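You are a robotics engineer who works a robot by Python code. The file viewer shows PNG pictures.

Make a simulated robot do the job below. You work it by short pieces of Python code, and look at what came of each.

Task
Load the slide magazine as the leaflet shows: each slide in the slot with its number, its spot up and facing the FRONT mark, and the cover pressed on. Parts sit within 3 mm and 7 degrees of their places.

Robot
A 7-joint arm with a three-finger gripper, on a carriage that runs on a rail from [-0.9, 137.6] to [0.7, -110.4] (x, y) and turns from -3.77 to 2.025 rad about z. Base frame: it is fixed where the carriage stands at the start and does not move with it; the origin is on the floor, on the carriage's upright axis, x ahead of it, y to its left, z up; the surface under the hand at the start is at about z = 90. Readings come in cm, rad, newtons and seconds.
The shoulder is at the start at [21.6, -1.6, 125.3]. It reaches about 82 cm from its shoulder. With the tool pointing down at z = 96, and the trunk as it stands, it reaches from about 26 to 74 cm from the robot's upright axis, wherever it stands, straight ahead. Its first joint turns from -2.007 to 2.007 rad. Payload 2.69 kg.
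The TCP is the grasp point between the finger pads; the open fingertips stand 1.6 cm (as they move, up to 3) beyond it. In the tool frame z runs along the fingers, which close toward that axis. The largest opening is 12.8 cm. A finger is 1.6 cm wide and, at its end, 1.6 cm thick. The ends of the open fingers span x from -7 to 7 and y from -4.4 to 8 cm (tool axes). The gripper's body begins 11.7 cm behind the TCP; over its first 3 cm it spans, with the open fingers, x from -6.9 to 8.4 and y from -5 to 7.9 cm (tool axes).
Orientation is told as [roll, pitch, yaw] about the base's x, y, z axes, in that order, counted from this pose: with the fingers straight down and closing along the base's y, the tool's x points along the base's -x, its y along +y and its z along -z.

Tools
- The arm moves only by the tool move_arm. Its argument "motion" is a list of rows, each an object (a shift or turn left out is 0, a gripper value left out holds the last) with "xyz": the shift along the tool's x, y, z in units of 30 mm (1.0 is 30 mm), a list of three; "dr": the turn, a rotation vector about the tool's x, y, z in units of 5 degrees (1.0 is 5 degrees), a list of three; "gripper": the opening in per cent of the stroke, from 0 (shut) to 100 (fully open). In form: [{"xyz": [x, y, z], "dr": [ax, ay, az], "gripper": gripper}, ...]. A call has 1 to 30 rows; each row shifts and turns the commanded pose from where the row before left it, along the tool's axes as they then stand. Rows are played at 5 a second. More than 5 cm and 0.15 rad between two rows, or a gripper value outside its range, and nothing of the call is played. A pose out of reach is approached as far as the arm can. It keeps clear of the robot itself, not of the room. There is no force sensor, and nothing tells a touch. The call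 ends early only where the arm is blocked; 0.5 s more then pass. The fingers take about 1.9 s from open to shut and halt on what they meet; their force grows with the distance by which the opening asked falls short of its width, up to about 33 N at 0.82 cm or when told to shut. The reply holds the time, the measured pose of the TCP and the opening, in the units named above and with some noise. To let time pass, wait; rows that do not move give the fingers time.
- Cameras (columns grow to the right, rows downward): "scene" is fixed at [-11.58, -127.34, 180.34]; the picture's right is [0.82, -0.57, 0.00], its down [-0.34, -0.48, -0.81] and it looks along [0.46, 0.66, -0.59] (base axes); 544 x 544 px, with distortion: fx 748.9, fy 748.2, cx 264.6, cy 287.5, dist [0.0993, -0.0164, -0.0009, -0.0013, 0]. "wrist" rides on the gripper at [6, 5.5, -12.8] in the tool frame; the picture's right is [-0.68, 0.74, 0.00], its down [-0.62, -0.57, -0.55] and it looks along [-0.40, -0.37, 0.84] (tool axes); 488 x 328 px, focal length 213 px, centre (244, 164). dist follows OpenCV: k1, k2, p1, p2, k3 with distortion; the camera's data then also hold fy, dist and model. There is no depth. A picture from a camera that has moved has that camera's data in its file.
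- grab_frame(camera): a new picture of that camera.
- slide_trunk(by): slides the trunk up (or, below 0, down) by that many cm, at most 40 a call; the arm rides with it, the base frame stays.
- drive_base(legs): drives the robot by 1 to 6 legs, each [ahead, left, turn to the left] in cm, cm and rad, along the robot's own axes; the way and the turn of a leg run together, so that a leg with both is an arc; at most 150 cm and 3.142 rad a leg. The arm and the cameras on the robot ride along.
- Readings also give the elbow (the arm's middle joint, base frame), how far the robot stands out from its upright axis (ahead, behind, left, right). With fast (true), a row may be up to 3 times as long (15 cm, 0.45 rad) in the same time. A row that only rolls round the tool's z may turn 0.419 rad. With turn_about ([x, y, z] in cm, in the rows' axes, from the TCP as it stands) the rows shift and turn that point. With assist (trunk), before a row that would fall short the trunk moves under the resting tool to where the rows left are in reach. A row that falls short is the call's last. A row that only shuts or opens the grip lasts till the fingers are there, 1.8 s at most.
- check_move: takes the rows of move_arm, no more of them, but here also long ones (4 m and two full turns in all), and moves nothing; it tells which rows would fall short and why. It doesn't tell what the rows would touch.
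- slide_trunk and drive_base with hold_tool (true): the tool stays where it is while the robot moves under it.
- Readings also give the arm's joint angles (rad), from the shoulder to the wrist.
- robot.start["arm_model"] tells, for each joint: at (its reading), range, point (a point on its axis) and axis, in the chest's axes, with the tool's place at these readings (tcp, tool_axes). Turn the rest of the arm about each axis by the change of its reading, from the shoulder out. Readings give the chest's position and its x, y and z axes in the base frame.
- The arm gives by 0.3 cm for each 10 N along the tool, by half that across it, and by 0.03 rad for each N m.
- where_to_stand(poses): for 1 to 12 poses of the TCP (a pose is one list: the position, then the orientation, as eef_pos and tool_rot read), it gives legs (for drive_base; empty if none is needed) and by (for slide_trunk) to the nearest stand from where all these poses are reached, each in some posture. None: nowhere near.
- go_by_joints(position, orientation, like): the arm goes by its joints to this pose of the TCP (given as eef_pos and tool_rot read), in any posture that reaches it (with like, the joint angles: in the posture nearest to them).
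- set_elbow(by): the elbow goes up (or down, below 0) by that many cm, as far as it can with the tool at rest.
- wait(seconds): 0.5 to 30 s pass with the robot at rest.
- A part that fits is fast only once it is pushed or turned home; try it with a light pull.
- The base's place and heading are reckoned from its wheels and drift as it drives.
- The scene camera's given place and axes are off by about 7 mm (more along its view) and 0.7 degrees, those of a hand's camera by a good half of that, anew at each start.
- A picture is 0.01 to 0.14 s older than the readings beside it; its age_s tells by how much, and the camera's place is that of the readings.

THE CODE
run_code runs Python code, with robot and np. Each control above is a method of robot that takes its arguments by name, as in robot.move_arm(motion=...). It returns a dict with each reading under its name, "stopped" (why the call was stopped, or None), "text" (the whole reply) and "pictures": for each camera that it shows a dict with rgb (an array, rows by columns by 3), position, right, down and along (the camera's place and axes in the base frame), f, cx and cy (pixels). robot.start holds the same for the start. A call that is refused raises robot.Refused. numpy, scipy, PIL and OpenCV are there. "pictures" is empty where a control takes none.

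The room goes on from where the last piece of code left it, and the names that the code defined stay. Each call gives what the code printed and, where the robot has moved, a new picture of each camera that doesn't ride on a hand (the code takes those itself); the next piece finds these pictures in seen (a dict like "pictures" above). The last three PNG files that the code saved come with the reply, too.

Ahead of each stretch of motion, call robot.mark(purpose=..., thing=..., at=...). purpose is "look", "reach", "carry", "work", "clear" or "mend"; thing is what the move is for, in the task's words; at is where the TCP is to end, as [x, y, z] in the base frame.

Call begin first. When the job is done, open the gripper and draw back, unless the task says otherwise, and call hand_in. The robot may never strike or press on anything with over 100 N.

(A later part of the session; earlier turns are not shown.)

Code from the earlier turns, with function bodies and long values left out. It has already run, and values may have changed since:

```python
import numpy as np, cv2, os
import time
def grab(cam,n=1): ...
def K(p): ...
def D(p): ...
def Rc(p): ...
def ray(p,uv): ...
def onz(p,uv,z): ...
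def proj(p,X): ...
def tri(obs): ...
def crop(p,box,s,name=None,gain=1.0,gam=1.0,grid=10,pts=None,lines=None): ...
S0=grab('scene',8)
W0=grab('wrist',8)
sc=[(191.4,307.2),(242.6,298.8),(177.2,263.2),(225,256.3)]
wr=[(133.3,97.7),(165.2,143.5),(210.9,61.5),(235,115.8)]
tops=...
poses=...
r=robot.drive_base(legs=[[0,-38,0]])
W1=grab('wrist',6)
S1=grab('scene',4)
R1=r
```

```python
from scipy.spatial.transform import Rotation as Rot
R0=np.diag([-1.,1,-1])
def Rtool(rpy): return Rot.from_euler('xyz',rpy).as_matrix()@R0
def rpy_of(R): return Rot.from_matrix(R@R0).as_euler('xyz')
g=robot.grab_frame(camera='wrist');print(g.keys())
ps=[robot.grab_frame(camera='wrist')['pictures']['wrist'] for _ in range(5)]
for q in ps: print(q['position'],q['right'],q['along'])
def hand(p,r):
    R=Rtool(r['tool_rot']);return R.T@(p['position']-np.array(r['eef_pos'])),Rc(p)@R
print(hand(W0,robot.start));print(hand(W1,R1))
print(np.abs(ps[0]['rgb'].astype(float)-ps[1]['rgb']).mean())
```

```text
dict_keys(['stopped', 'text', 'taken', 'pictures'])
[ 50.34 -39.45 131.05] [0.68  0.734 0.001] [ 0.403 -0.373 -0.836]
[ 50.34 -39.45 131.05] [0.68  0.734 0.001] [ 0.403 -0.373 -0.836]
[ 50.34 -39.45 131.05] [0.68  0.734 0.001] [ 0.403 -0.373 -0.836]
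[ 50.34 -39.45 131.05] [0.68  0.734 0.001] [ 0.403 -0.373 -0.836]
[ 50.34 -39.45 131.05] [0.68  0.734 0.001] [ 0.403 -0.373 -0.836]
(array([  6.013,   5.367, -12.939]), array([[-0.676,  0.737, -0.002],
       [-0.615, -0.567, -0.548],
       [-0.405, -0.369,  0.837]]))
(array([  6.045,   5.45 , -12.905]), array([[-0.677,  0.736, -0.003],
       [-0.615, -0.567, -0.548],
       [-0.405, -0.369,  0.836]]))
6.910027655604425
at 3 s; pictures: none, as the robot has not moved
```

```python
from scipy.interpolate import PchipInterpolator
ST=dict(P=np.array([56.35,-44.9,118.13]),R=Rtool([-0.001,0.001,-0.003]),g=100.)
LOG=[];VIEWS={}
def rows_from(poses):
    P,R=ST['P'].copy(),ST['R'].copy();rows=[]
    for p,Rn,g in poses:
        rows.append({'xyz':(R.T@(p-P)/3).tolist(),'dr':(Rot.from_matrix(R.T@Rn).as_rotvec()/np.radians(5)).tolist(),'gripper':float(np.clip(g,0,100))})
        P,R=p,Rn
    return rows
def plan(wps,v=4.0,w=0.135,acc=1.6,vend=None):
    """wps: list of (pos, yaw_deg, grip[, vmax]); corners are rounded, speed ramps up and down"""
    e=rpy_of(ST['R'])
    Q=[np.r_[ST['P'],e[2],ST['g'],v,e[0],e[1]]]
    for wp in wps:
        Q.append(np.r_[wp[0],np.radians(wp[1]),wp[2],wp[3] if len(wp)>3 else v,TILT[0],TILT[1]])
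    Q=np.array(Q);Q[0,5]=Q[1,5]
    # dense polyline with rounded corners
    pts=[Q[0]]
    for i in range(1,len(Q)-1):
        la=np.linalg.norm(Q[i,:3]-Q[i-1,:3]);lb=np.linalg.norm(Q[i+1,:3]-Q[i,:3])
        rr=min(RND,0.45*la,0.45*lb)
        a=Q[i]+(Q[i-1]-Q[i])*rr/la;b=Q[i]+(Q[i+1]-Q[i])*rr/lb
        for t in np.linspace(0,1,12): pts.append((1-t)**2*a+2*t*(1-t)*Q[i]+t*t*b)
    pts.append(Q[-1]);pts=np.array(pts)
    s=np.r_[0,np.cumsum(np.maximum(np.linalg.norm(np.diff(pts[:,:3],axis=0),axis=1),np.abs(np.diff(pts[:,3]))*v/w)+1e-9)]
    ss=np.linspace(0,s[-1],600);PP=np.array([np.interp(ss,s,pts[:,k]) for k in range(pts.shape[1])]).T
    vm=np.minimum(np.minimum(PP[:,5],v),np.minimum(np.sqrt(2*acc*ss+0.05),np.sqrt(2*acc*(s[-1]-ss)+0.05)))
    T=np.r_[0,np.cumsum(np.diff(ss)/(0.5*(vm[1:]+vm[:-1])))]
    n=max(1,int(np.ceil(T[-1])))
    out=[]
    for t in np.linspace(0,T[-1],n+1)[1:]:
        q=np.array([np.interp(t,T,PP[:,k]) for k in range(PP.shape[1])])
        out.append((q[:3],Rtool([q[6],q[7],q[3]]),q[4]))
    return out
TILT=[0.,0.];RND=3.0
def play(poses):
    rows=rows_from(poses)
    assert len(rows)<=30,len(rows)
    r=robot.move_arm(motion=rows)
    ST['P'],ST['R'],ST['g']=poses[-1][0].copy(),poses[-1][1].copy(),poses[-1][2]
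    LOG.append((ST['P'].copy(),rpy_of(ST['R']),r))
    print(len(rows),'rows t',r['clock'],'cmd',ST['P'],np.degrees(rpy_of(ST['R'])).round(2),'| err',np.array(r['eef_pos'])-ST['P'],np.degrees(np.array(r['tool_rot'])-rpy_of(ST['R'])).round(2),'open',r['opening'],'stopped',r['stopped'])
    if r['stopped']: print(r['text'])
    return r
def go(wps,**k): return play(plan(wps,**k))
def grip(g,extra=0): return play([(ST['P'].copy(),ST['R'].copy(),g)]*(1+extra))
def view(name,n=6,scene=True):
    p=grab('wrist',n);p['r']=LOG[-1][2] if LOG else None;p['cmdP']=ST['P'].copy();p['cmdR']=ST['R'].copy()
    if scene: p['scene']=grab('scene',n)
    VIEWS[name]=p;return p
W0['r']=robot.start;W1['r']=R1;W0['scene']=S0;W1['scene']=S1;VIEWS['W0']=W0;VIEWS['W1']=W1
pl=plan([([46.5,-60.3,108],-80,27),([46.0,-61.2,102],-92,27)])
print(len(pl),robot.check_move(motion=rows_from(pl))['text'])
robot.mark(purpose='reach',thing='slide 9',at=[46.0,-61.2,97.3])
r=play(pl);print(r['text'])
V=view('a9')
crop(V,(0,0,488,328),3,'a.png',gain=1.4,grid=50)
```

```text
15 every row is in reach
15 rows t 6.3 cmd [ 46.  -61.2 102. ] [  0.   0. -92.] | err [-0.05 -0.12  0.03] [-0.11  0.34 -0.19] open 3.46 stopped None
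clock: 6.3
eef_pos: [45.95, -61.32, 102.03]
tool_rot: [-0.002, 0.006, -1.609]
opening: 3.46
joint angles: [0.141, 0.574, 0.581, 2.103, -0.126, 0.534, 0.745]
elbow: [35.97, -52.82, 149.33]
joints allow a turn about the tool's z of: [2.443, -4.014]
trunk travel left (down, up): [-89.0, 10.0]
robot x, y, heading: [0.47, -37.98, -0.003]
stands out: [53.9, 21.9, 196.8, 93.4]
chest position: [0.26, -38.03, 127.32]
chest axes: [[1.0, -0.0041, -0.0001], [0.0041, 1.0, 0.0001], [0.0001, -0.0001, 1.0]]
at 6 s; pictures: scene, a.png
```

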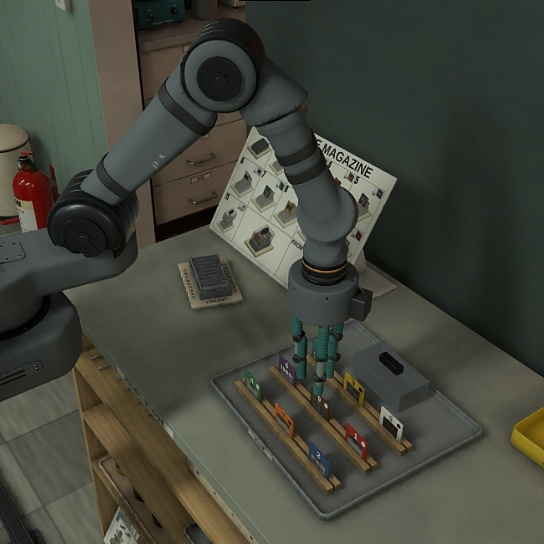

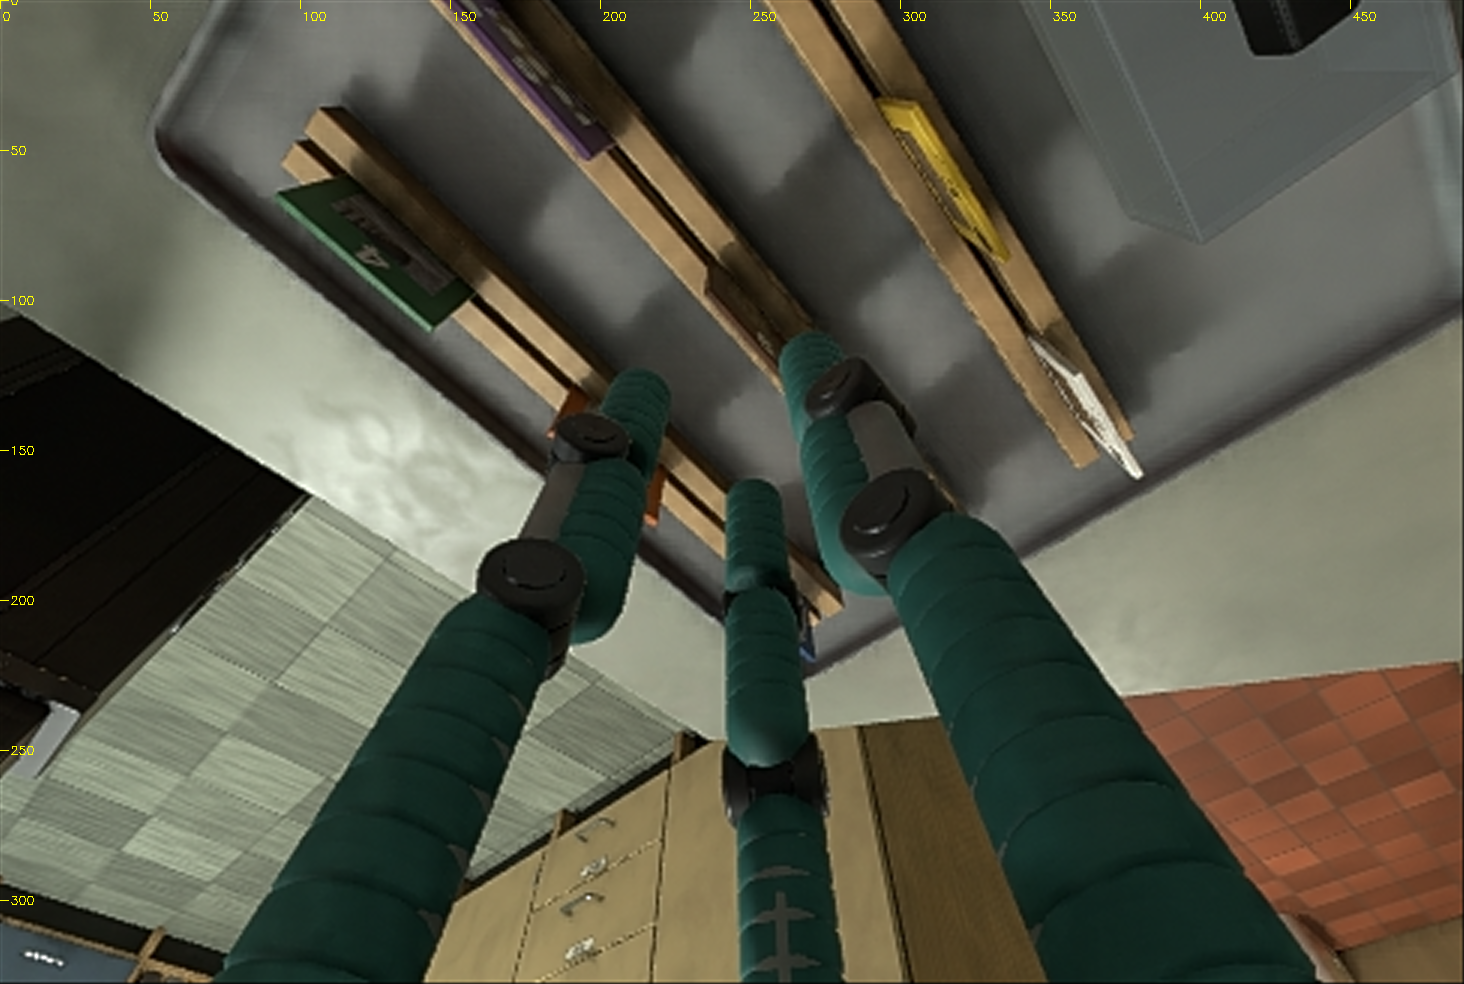

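```python
crop(V,(80,20,190,125),11,'a.png',gain=1.8)
crop(V,(190,70,300,185),11,'b.png',gain=2.2)
crop(V,(280,20,410,170),8,'c.png',gain=1.5)
print(hand(V,V['r']))
```

```text
(array([  5.939,   5.414, -12.835]), array([[-0.676,  0.737, -0.001],
       [-0.616, -0.566, -0.548],
       [-0.404, -0.37 ,  0.836]]))
at 6 s; pictures: a.png, b.png, c.png
```

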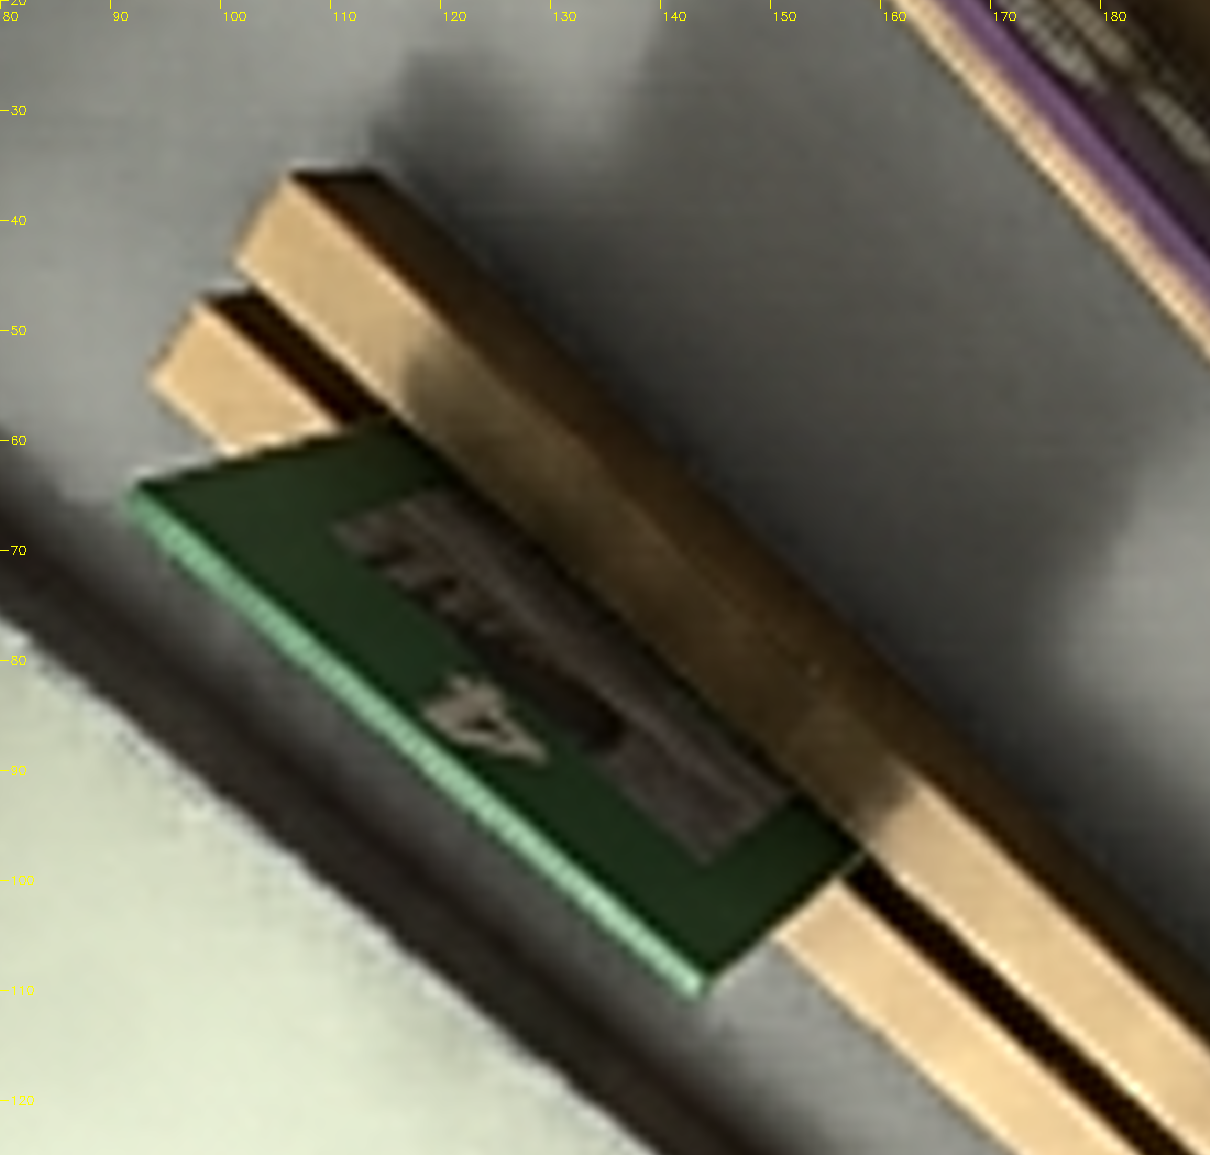

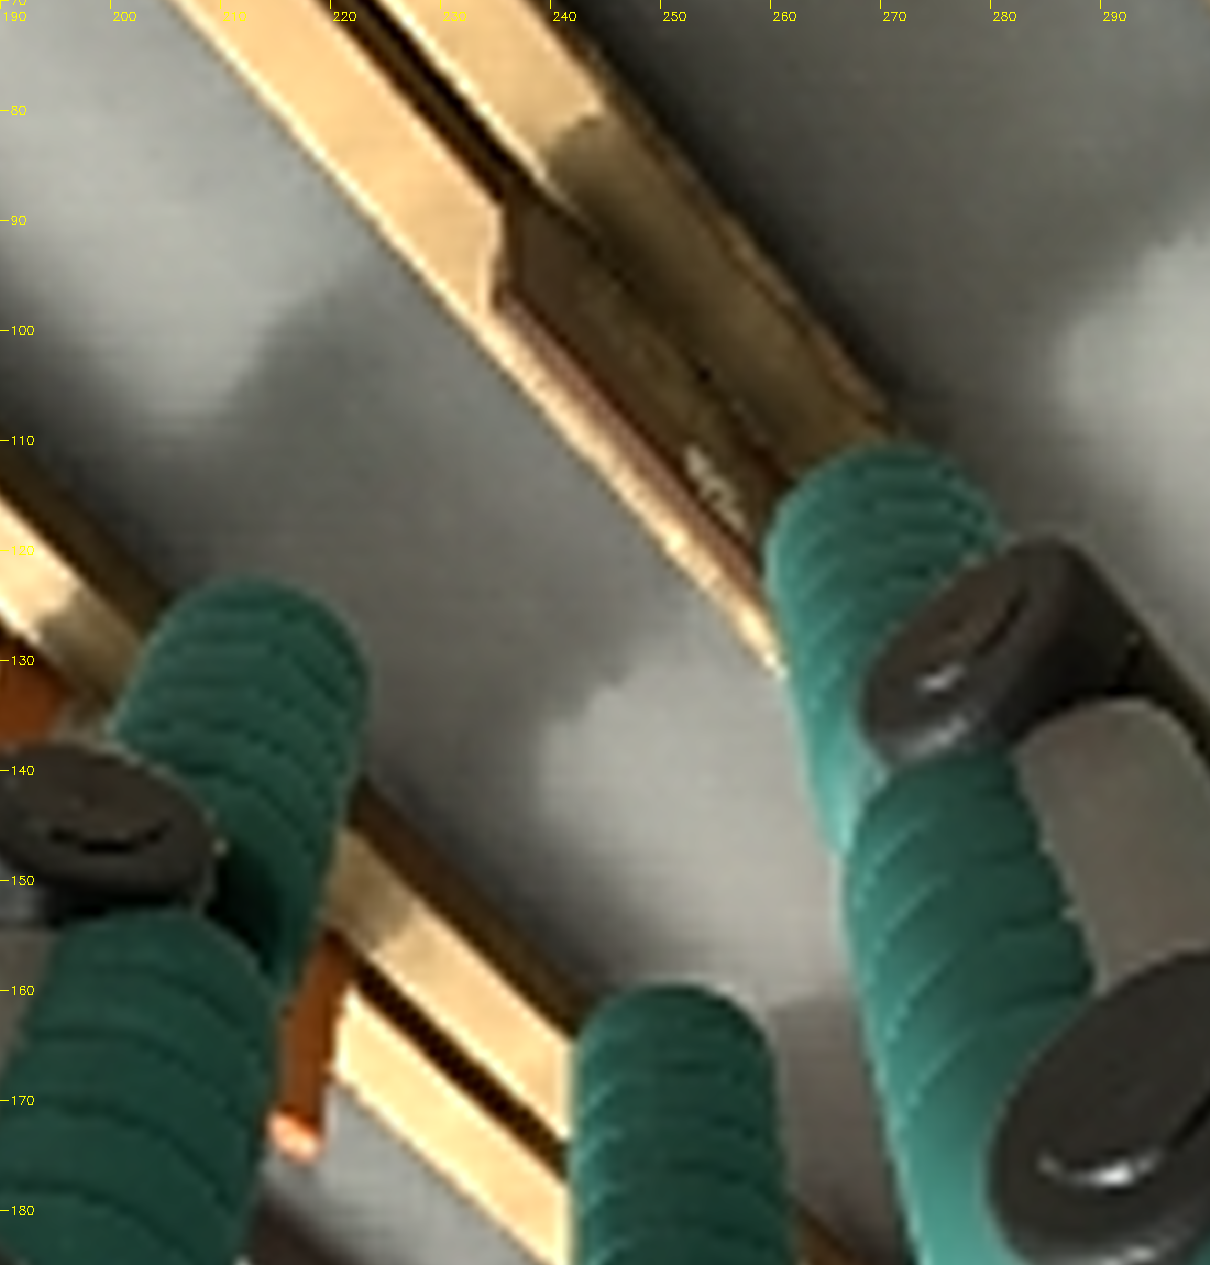

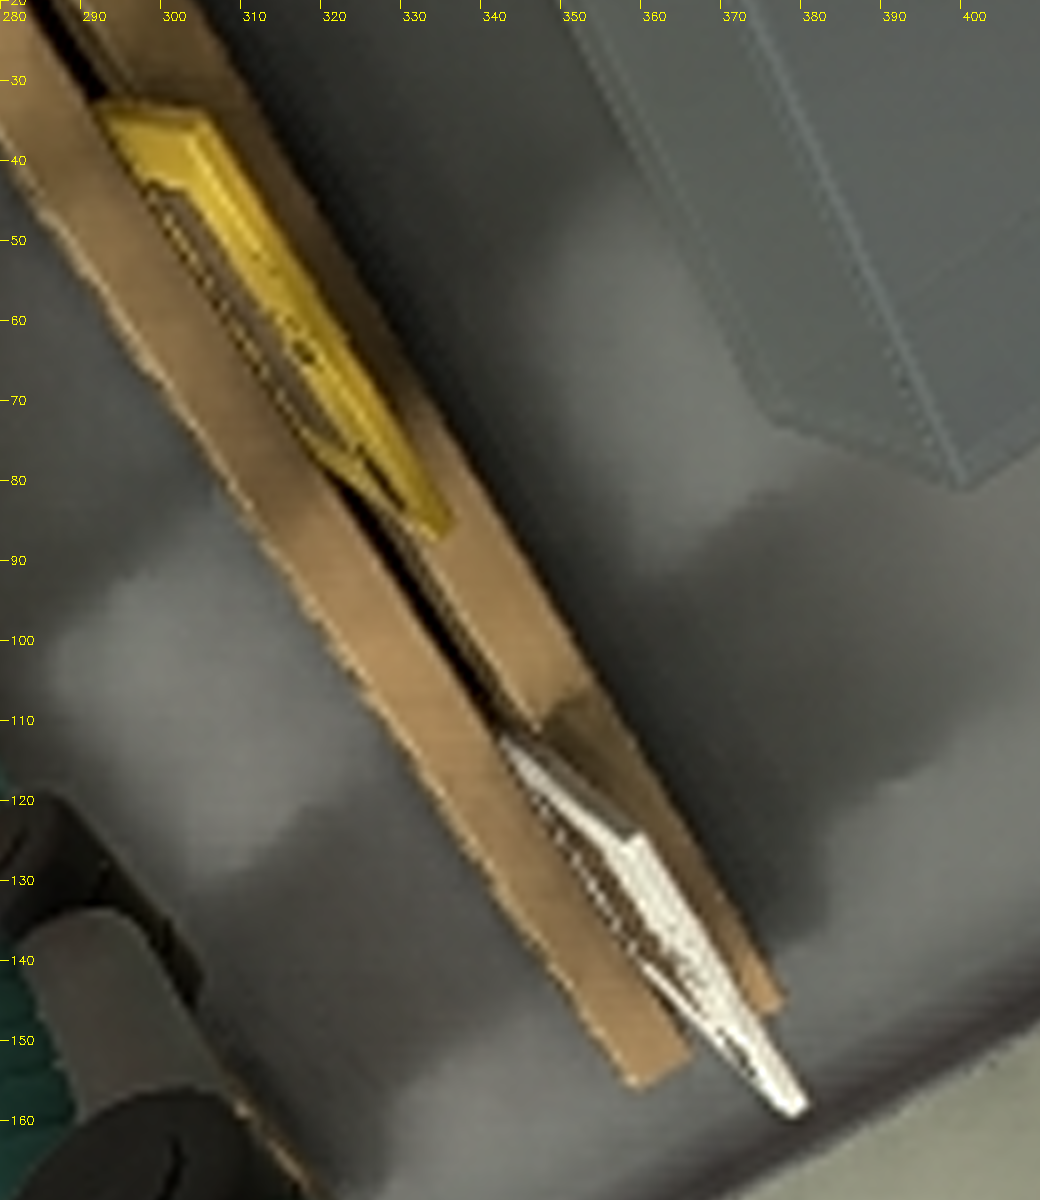

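```python
crop(W1,(110,0,235,125),10,'a.png',gain=1.7)
crop(W1,(45,50,190,180),9,'b.png',gain=1.7)
crop(V['scene'],(275,310,365,425),11,'c.png',gain=1.8)
```

```text
at 6 s; pictures: a.png, b.png, c.png
```

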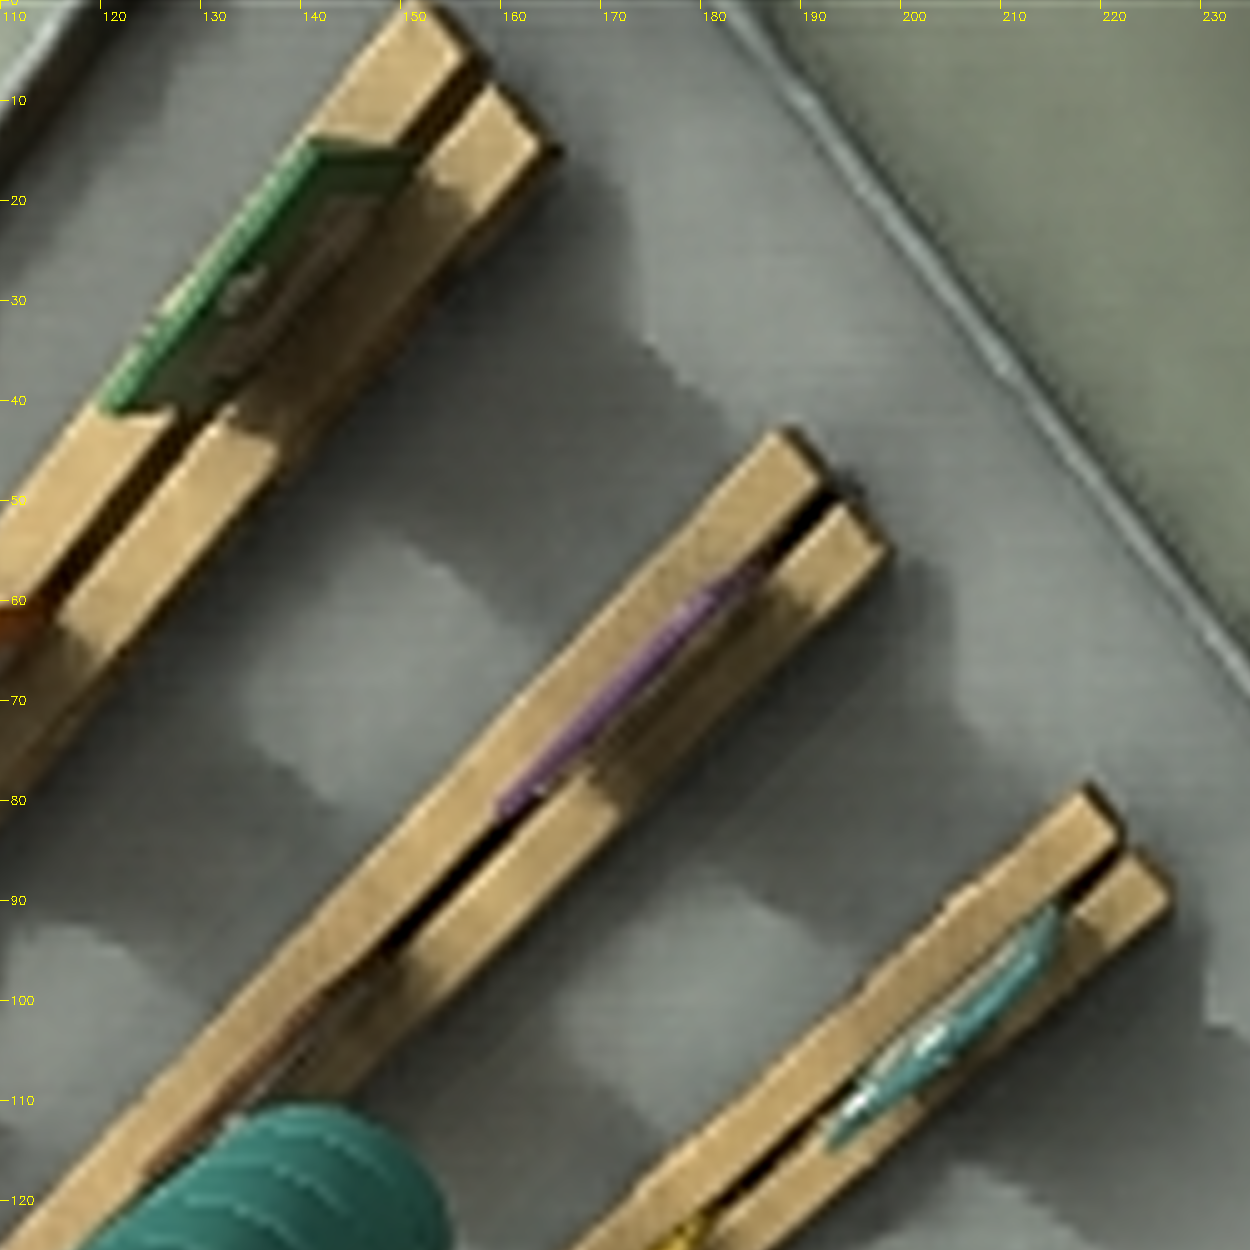

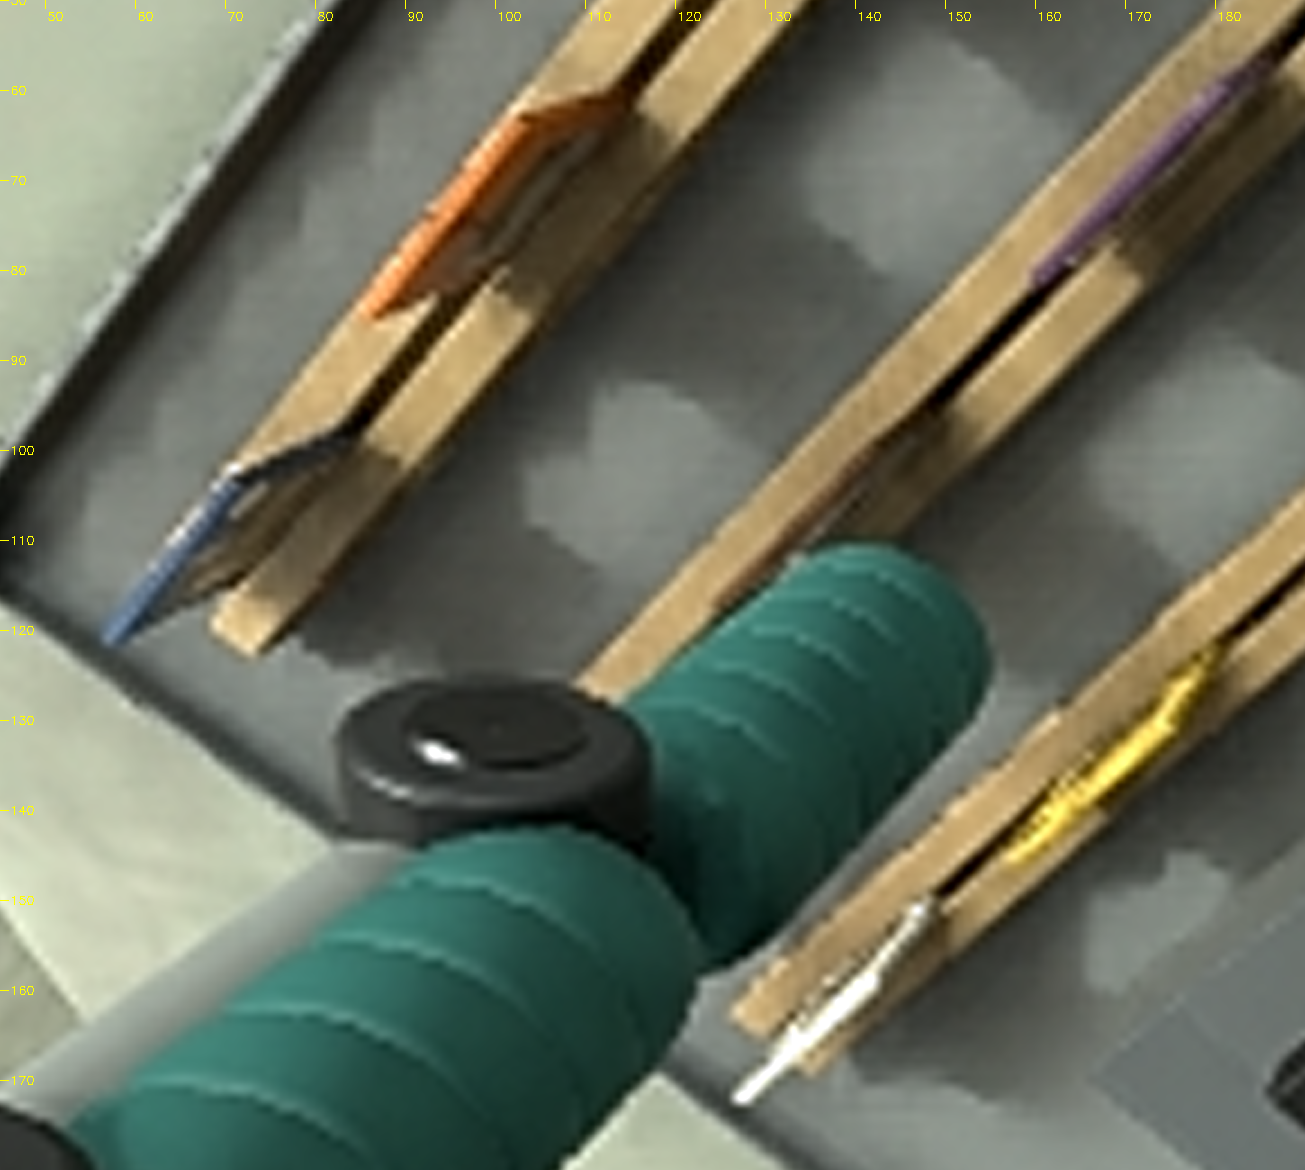

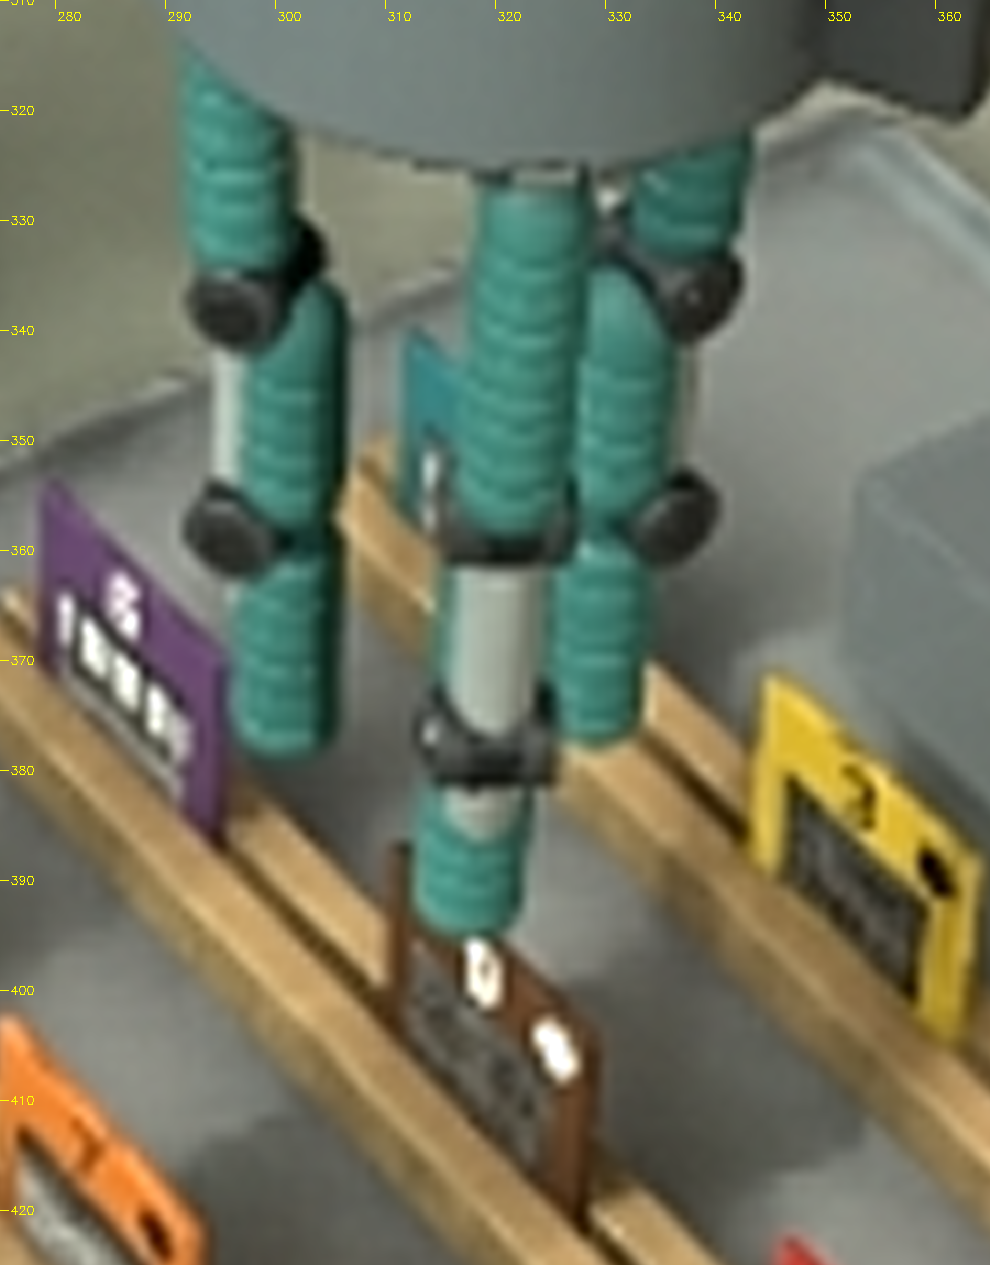

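```python
from scipy.optimize import least_squares
from scipy.ndimage import map_coordinates, gaussian_filter1d
CM=np.array([6.0,5.45,-12.86]); RM=np.array([[-0.6763,0.7366,-0.0015],[-0.6155,-0.5665,-0.548],[-0.4043,-0.3695,0.8365]])
u_,_,v_=np.linalg.svd(RM);RM=u_@v_
def orth(R):
    u,_,v=np.linalg.svd(R);return u@v
def toolpose(p):
    # mean of the pose read and the pose implied by the camera's data
    Rc_=orth(Rc(p)).T@RM; Pc=p['position']-Rc_@CM
    r=p['r']; Rr=Rtool(r['tool_rot']);Pr=np.array(r['eef_pos'])
    return 0.5*(Pc+Pr),orth(Rc_+Rr)
def wcam(p,c,dv=np.zeros(6),tool=False):
    if tool: P,R=np.zeros(3),np.eye(3)
    else:
        P,R=p['TP'];P=P+dv[:3];R=Rot.from_rotvec(dv[3:]).as_matrix()@R
    M=RM@Rot.from_rotvec(c[3:6]).as_matrix().T@R.T
    return dict(rgb=p['rgb'],position=P+R@(CM+c[:3]),right=M[0],down=M[1],along=M[2],f=p['f'],cx=243.5,cy=163.5)
def scam(p,c):
    M=orth(Rc(S0))@Rot.from_rotvec(c[3:6]).as_matrix().T
    q=dict(p);q.update(position=S0['position']+c[:3],right=M[0],down=M[1],along=M[2]);return q
for k in VIEWS: VIEWS[k]['TP']=toolpose(VIEWS[k])
OBS={'S':{'r1a':(234.2,382),'r1b':(240,379.7),'r2a':(268.4,367.3),'r2b':(274,365),'r3a':(301.3,353.3),'r3b':(306.7,351.3),'s3a':(400.2,451),'s3b':(405.3,448.3),'s3d':(411.8,444.7),'s1c':(334.8,485.5),'s1d':(340.5,482.5),
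 'mFL':sc[0],'mFR':sc[1],'mBL':sc[2],'mBR':sc[3]},
'W0':{'mFL':wr[0],'mFR':wr[1],'mBL':wr[2],'mBR':wr[3]},
'W1':{'r1b':(157,5.6),'r1c':(159.2,8.2),'r1d':(164.2,14.3),'r2a':(188.2,42.7),'r2b':(192.5,47.9),'r3a':(218.4,78.6),'r3b':(222,83.3),'s3a':(126,162.6),'s3b':(129.2,165.6),'s1c':(68,119.6),'s1d':(72.8,123.3),
 '4p':(141.5,14.6),'4m':(120.6,40.8),'3m':(156.6,145.6),'5p':(141.6,159.3),'5m':(126.9,172.5),'7p':(102.8,63.2),'7m':(85.9,84.9),'2p':(71,103.5),'2m':(56.7,121.4),'6p':(181.3,59.8),'6m':(160.3,81.6),'8p':(214,96),'8m':(192.8,114.5)},
'a9':{'r1a':(93.3,54.5),'r1b':(97.7,47.3),'r1c':(101,43.3),'r1d':(106,35.8),'s3a':(359.3,156.2),'s3b':(366.3,152.3),'s3d':(378.3,145.2),'4p':(92.2,64.8),'4m':(143.9,109.8),'3p':(304.3,34.6),'3m':(335.2,86.2),'5p':(358.9,124.6),'5m':(379.7,159),'7m':(216.8,174.2),'9p':(235.3,96.5)}}
for k,v in tops.items():
    OBS['S'][f'{k}p']=v[0]
    if k!=7: OBS['S'][f'{k}m']=v[1]
# finger silhouettes
AZ=np.radians([90,-30,210])
def fsdf(X,cen,zt,rad,rr):
    q0=np.hypot(X[...,0]-cen[0],X[...,1]-cen[1])-(rad-rr);q1=X[...,2]-(zt-rr)
    return np.minimum(np.maximum(q0,q1),0)+np.hypot(np.maximum(q0,0),np.maximum(q1,0))-rr
def fres(o,d,cen,zt,rad,rr):
    t0=np.linalg.norm(np.r_[cen,zt]-o)
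    X=o+d[:,None,:]*(t0+np.linspace(-5,3,321))[None,:,None]
    return fsdf(X,cen,zt,rad,rr).min(1)/t0
def edge1(img,uv,n,rng=2.5,sig=0.5):
    t=np.arange(-rng-1.5,rng+1.51,0.1);tn=np.array([-n[1],n[0]])
    prof=0
    for o in (-0.7,0,0.7):
        c=uv[None]+t[:,None]*n[None]+o*tn
        prof=prof+np.array([map_coordinates(img[...,k],[c[:,1],c[:,0]],order=1,mode='nearest') for k in range(img.shape[2])])/3
    g=np.linalg.norm(gaussian_filter1d(prof,sig/0.1,axis=1,order=1),axis=0)*10
    m=np.abs(t)<=rng;i=np.argmax(np.where(m,g,-1));return uv+t[i]*n,g[i],t[i]
def snap(p,poly,step=1.5,rng=1.5):
    poly=np.array(poly,float);s=np.r_[0,np.cumsum(np.linalg.norm(np.diff(poly,axis=0),axis=1))]
    f=PchipInterpolator(s,poly);out=[]
    for t in np.arange(0,s[-1],step):
        d=f(t,1);d/=np.linalg.norm(d);out.append(edge1(p['rgb'],f(t),np.array([-d[1],d[0]]),rng)[0])
    return np.array(out)
FS=[] # (view, camera, finger, points)
FS.append(('W0','w',1,snap(W0,[(118,125),(126,118.7),(134,112.2),(140,110.5),(147,112),(152.5,116.5),(155,123),(153,129.5),(145,138),(135,149.5)])))
FS.append(('W0','w',0,snap(W0,[(352,71.8),(345,69),(336,66.3),(328,68.5),(322,75),(319.8,82.5),(322,90),(330,97),(340,104.5)])))
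FS.append(('a9','w',1,snap(V,[(201.5,134),(204,128),(208,124),(213,122.6),(219,124.3),(223,129.5),(223.3,135),(222.3,140)])))
FS.append(('a9','w',2,snap(V,[(241.6,182),(241.8,172),(242.3,165),(245.5,161),(251,159.5),(257,161.3),(260,166),(261,173),(261.6,180)])))
FS.append(('a9','w',0,snap(V,[(264.5,143),(262,133),(260,124),(259.6,119),(262,114.3),(266,111.5),(271,110.4),(276.5,112.3),(280,116.5)])))
Sa=V['scene']
FS.append(('a9','s',1,snap(Sa,[(296.3,375.5),(298,378.2),(301,379),(304,378),(305.6,375),(306,368),(306.2,362)],1)))
FS.append(('a9','s',2,snap(Sa,[(312.8,385),(312.4,391),(314,394),(317.5,395.2),(321,394.2),(322.6,391),(323.2,385)],1)))
FS.append(('a9','s',0,snap(Sa,[(326,376.7),(329,377.9),(332,377),(333.5,374),(334,367)],1)))
FS.append(('W0','s',2,snap(S0,[(219,127),(219.2,138),(220.3,140.8),(223,141.7),(225.5,140.8),(226.5,138),(226.4,131)],1)))
FS.append(('W0','s',1,snap(S0,[(163,148),(163.5,155),(165,157.2),(167.7,157.8),(170.5,156.8),(171.7,154),(171.2,146)],1)))
OPEN={'W0':12.78,'a9':3.46}
def BA(verbose=True):
    vs=[k for k in VIEWS if k in OBS or any(f[0]==k for f in FS)]
    names=sorted({n for o in OBS.values() for n in o if sum(n in q for q in OBS.values())>1})
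    ks=list(OPEN)
    X0=[tri([((S0 if k=='S' else VIEWS[k]),o[n]) for k,o in OBS.items() if n in o])[0] for n in names]
    x0=np.r_[np.zeros(12),0.8,0.3,0,[1.6 if OPEN[k]>12 else 2.9 for k in ks],np.zeros(len(ks)),np.zeros(6*len(vs)),np.ravel(X0)]
    def un(x):
        i=15;zt=dict(zip(ks,x[i:i+len(ks)]));i+=len(ks);do=dict(zip(ks,x[i:i+len(ks)]));i+=len(ks)
        dv=dict(zip(vs,x[i:i+6*len(vs)].reshape(-1,6)));i+=6*len(vs)
        return x[:6],x[6:12],x[12:15],zt,do,dv,dict(zip(names,x[i:].reshape(-1,3)))
    def res(x,det=False):
        cw,cs,fp,zt,do,dv,X=un(x);R={}
        sc_=scam(S0,cs)
        for k,o in OBS.items():
            c=sc_ if k=='S' else wcam(VIEWS[k],cw,dv[k]);nn=[n for n in o if n in X]
            R[k]=((proj(c,[X[n] for n in nn])-np.array([o[n] for n in nn]))/0.35).ravel()
        for j,(k,cam,f,pts) in enumerate(FS):
            if cam=='w':
                c=wcam(VIEWS[k],cw,tool=True);o=c['position'];d=ray(c,pts)
            else:
                P,Rt=VIEWS[k]['TP'];P=P+dv[k][:3];Rt=Rot.from_rotvec(dv[k][3:]).as_matrix()@Rt
                c=sc_;o=Rt.T@(c['position']-P);d=ray(c,pts)@Rt
            rr=OPEN[k]/2+0.8+fp[2]+do[k]
            R[f'f{j}']=fres(o,d,rr*np.array([np.cos(AZ[f]),np.sin(AZ[f])]),zt[k],fp[0],fp[1])*c['f']/0.5
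        R['pr']=np.r_[cw[:3]/0.3,cw[3:]/0.006,cs[:3]/0.7,cs[3:]/0.012,(fp[0]-0.8)/0.03,(fp[1]-0.3)/0.2,fp[2]/0.1,np.array(list(do.values()))/0.02,(zt['W0']-1.6)/0.1]
        R['pv']=np.concatenate([dv[k]/(np.r_[.3,.3,.05,.0015,.0015,.004] if k=='W0' else np.r_[.04,.04,.04,.001,.001,.001]) for k in vs])
        R['len']=np.array([(np.linalg.norm(X[f'{k}p']-X[f'{k}m'])-5)/0.15 for k in range(1,10) if f'{k}p' in X and f'{k}m' in X])
        return R if det else np.concatenate(list(R.values()))
    s=least_squares(res,x0,loss='soft_l1',x_scale='jac',max_nfev=40)
    cw,cs,fp,zt,do,dv,X=un(s.x)
    sd=np.sqrt(np.diag(np.linalg.pinv(s.jac.T@s.jac)))
    if verbose:
        print('cw',cw[:3],np.degrees(cw[3:]),'sd',sd[:3],np.degrees(sd[3:6]));print('cs',cs[:3],np.degrees(cs[3:]));print('finger',fp,zt,do)
        print({k:round(float(np.sqrt(np.mean(v**2))),2) for k,v in res(s.x,True).items()})
        for k in dv: print(k,dv[k][:3],np.degrees(dv[k][3:]))
    return cw,cs,fp,zt,do,dv,X
t=time.time();CW,CS,FP,ZT,DO,DV,XX=BA();print(time.time()-t)
for n in XX: print(n,XX[n])
```

```text
cw [-0.227 -0.438  0.464] [-0.263  0.036 -0.397] sd [0.041 0.035 0.153] [0.103 0.118 0.061]
cs [ 0.172 -0.574  0.694] [ 0.083 -0.157 -0.479]
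finger [0.784 0.482 0.008] {'W0': np.float64(1.5761327373863219), 'a9': np.float64(2.960127892487777)} {'W0': np.float64(-0.004684118658233672), 'a9': np.float64(0.005054713155021541)}
{'S': 0.59, 'W0': 0.32, 'W1': 0.47, 'a9': 0.34, 'f0': 0.71, 'f1': 0.97, 'f2': 0.94, 'f3': 0.8, 'f4': 1.23, 'f5': 0.97, 'f6': 0.44, 'f7': 1.28, 'f8': 0.2, 'f9': 0.65, 'pr': 0.77, 'pv': 0.38, 'len': 0.85}
W0 [-0.125  0.373  0.009] [-0.008 -0.002 -0.063]
W1 [ 0.003 -0.018  0.008] [-0.021  0.006  0.013]
a9 [-0.001  0.014 -0.016] [-0.001 -0.004 -0.009]
35.68131184577942
2m [ 39.235 -73.067  95.737]
2p [ 39.517 -68.16   95.697]
3m [ 53.724 -64.327  95.691]
3p [ 54.073 -59.42   95.575]
4m [ 40.305 -54.063  95.678]
4p [ 40.589 -49.162  95.668]
5m [ 53.169 -73.841  95.74 ]
5p [ 53.467 -68.916  95.703]
6m [ 47.351 -54.419  95.709]
6p [ 47.624 -49.557  95.678]
7m [ 39.839 -63.341  95.924]
7p [ 40.034 -58.617  95.655]
8m [ 54.294 -54.849  95.619]
8p [ 54.566 -49.885  95.643]
9p [ 47.035 -59.027  95.577]
mBL [50.392 -8.853 90.982]
mBR [ 60.119 -12.445  90.952]
mFL [ 44.927 -23.886  90.952]
mFR [ 54.677 -27.379  90.92 ]
r1a [ 39.421 -47.497  91.92 ]
r1b [ 40.405 -47.581  92.062]
r1c [ 40.82  -47.58   91.917]
r1d [ 41.75  -47.644  91.976]
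r2a [ 46.487 -47.866  91.894]
r2b [ 47.476 -47.95   91.98 ]
r3a [ 53.463 -48.234  91.915]
r3b [ 54.477 -48.362  91.958]
s1c [ 39.316 -74.608  92.043]
s1d [ 40.303 -74.685  92.088]
s3a [ 51.933 -75.29   92.   ]
s3b [ 52.827 -75.362  92.064]
s3d [ 54.27  -75.421  92.064]
at 6 s; pictures: none, as the robot has not moved
```

```python
def ty(yaw): a=np.radians(yaw);return np.array([-np.sin(a),np.cos(a),0])
def tx(yaw): a=np.radians(yaw);return np.array([-np.cos(a),-np.sin(a),0])
print(V['TP'][0]-V['cmdP'],np.degrees(rpy_of(V['TP'][1])))
c=np.array([46.88,-61.5,0])-0.317*ty(-93.4)+np.array([0.03,0.07,0])
robot.mark(purpose='reach',thing='slide 9',at=[c[0],c[1],97.38])
RND=1.5
r=go([([c[0],c[1],100],-93.3,27),([c[0],c[1],97.38],-93.3,25,1.5)])
V=view('b9');V['TP']=toolpose(V)
print(V['TP'][0]-V['cmdP'],np.degrees(rpy_of(V['TP'][1])))
crop(V,(190,90,300,200),10,'a.png',gain=2.2)
crop(V['scene'],(285,350,355,435),12,'b.png',gain=1.8)
# slide corners as seen from the tool
wc=wcam(V,CW)
Xs=[np.array([46.88,-61.5,z])+s*2.5*tx(-93.4)+0.15*ty(-93.4) for s,z in [(1,95.68),(-1,95.68),(-1,92),(1,92)]]
u=proj(wc,Xs)
crop(V,(190,90,300,200),10,'a.png',gain=2.2,lines=[(u[i],u[(i+1)%4]) for i in range(4)])
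```

```text
[-0.071 -0.15   0.018] [ -0.126   0.347 -92.181]
4 rows t 7.6 cmd [ 46.594 -61.411  97.38 ] [  0.    0.  -93.3] | err [-0.124 -0.239  0.18 ] [ 0.4   0.17 -0.09] open 3.18 stopped None
[-0.071 -0.276  0.102] [  0.291   0.178 -93.409]
at 8 s; pictures: scene, b.png, a.png
```

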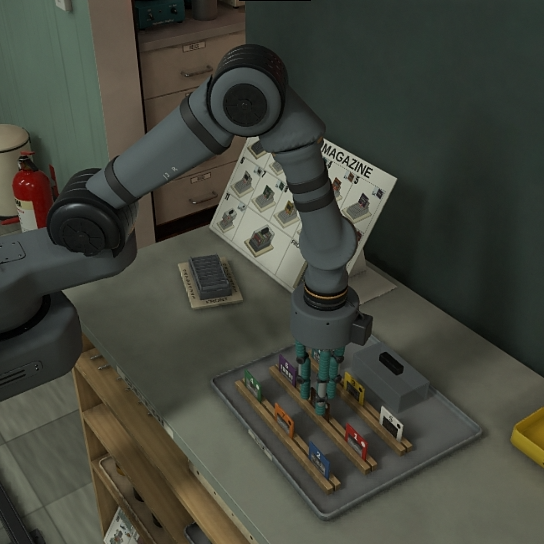

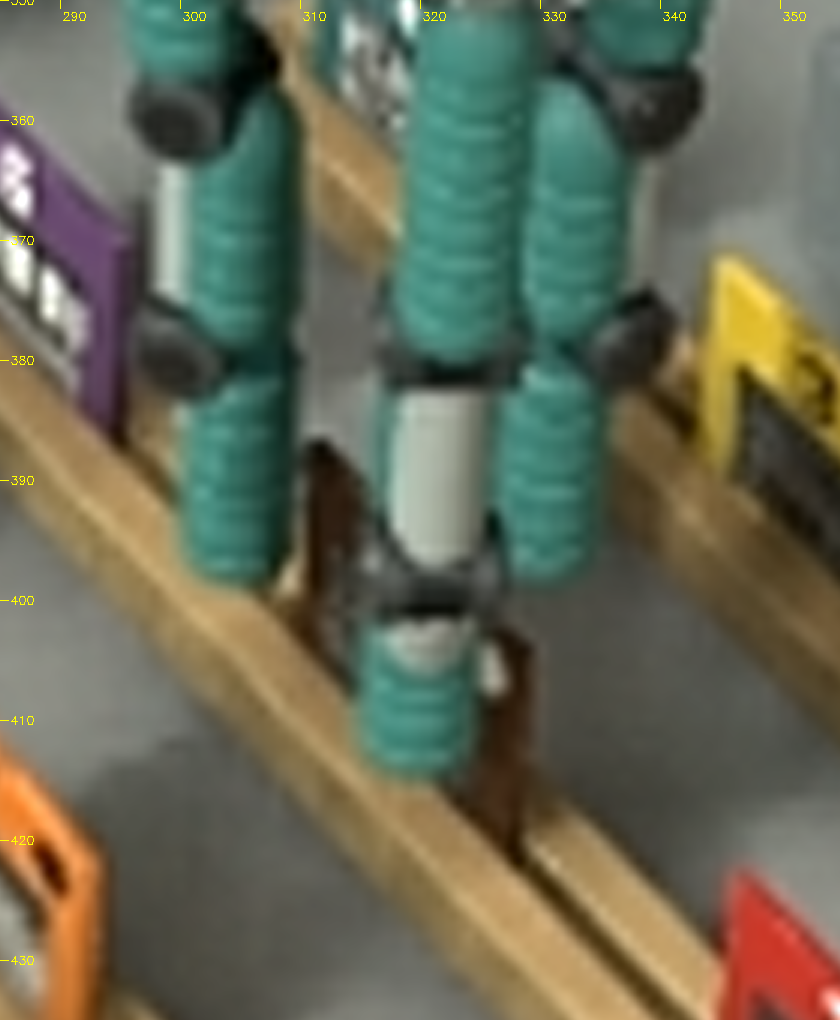

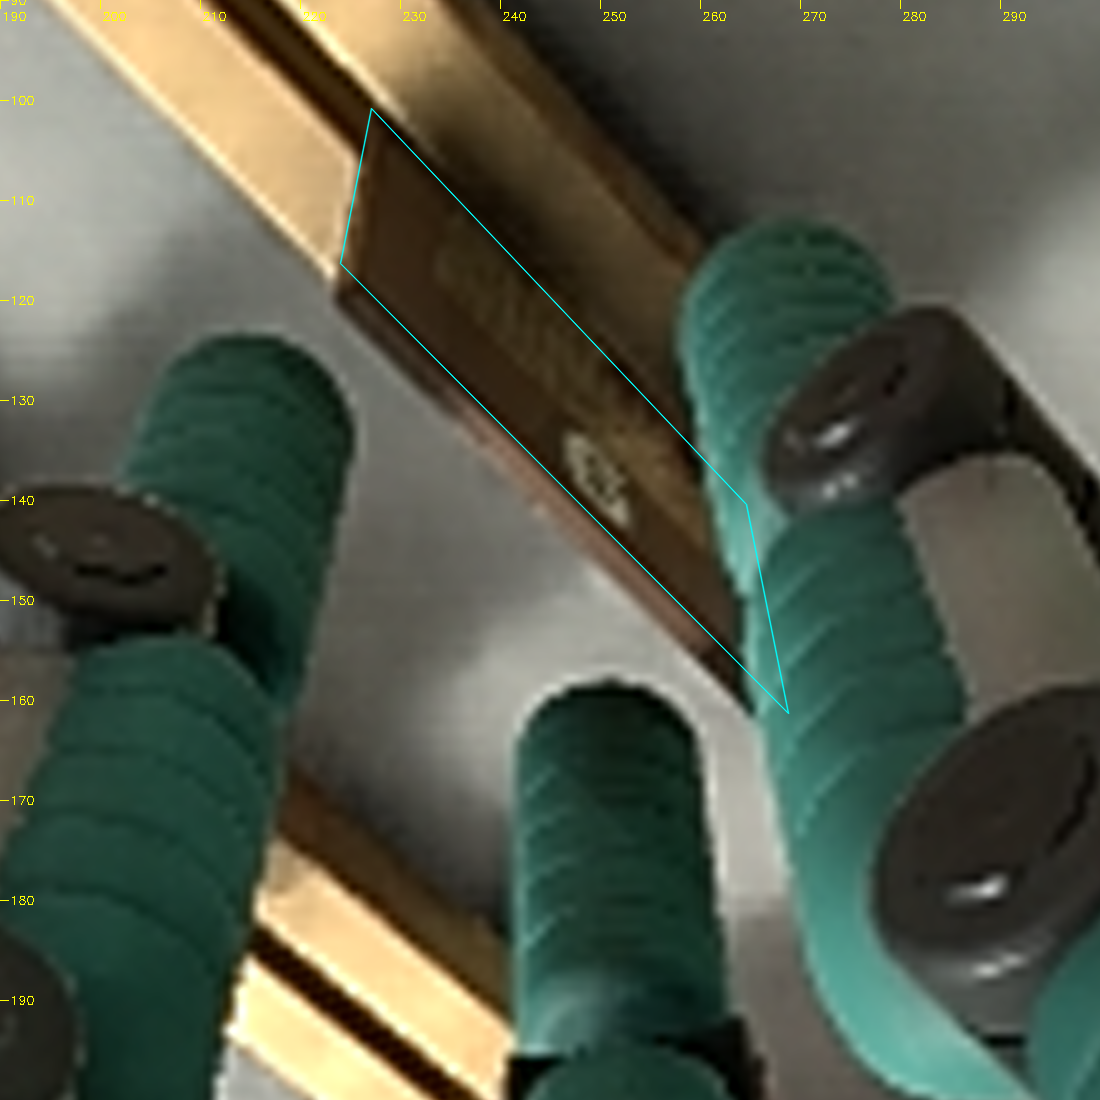

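```python
r=grip(0)
V=view('c9');V['TP']=toolpose(V)
print(V['TP'][0]-V['cmdP'],np.degrees(rpy_of(V['TP'][1])))
crop(V,(190,90,300,200),10,'a.png',gain=2.2)
crop(V['scene'],(285,350,355,435),12,'b.png',gain=1.8)
crop(V,(0,0,488,328),3,'c.png',gain=1.4,grid=50)
```

```text
1 rows t 8.8 cmd [ 46.594 -61.411  97.38 ] [  0.    0.  -93.3] | err [-0.094 -0.239  0.18 ] [ 0.4   0.17 -0.09] open 0.91 stopped None
[-0.041 -0.274  0.103] [  0.331   0.174 -93.391]
at 9 s; pictures: scene, a.png, b.png, c.png
```

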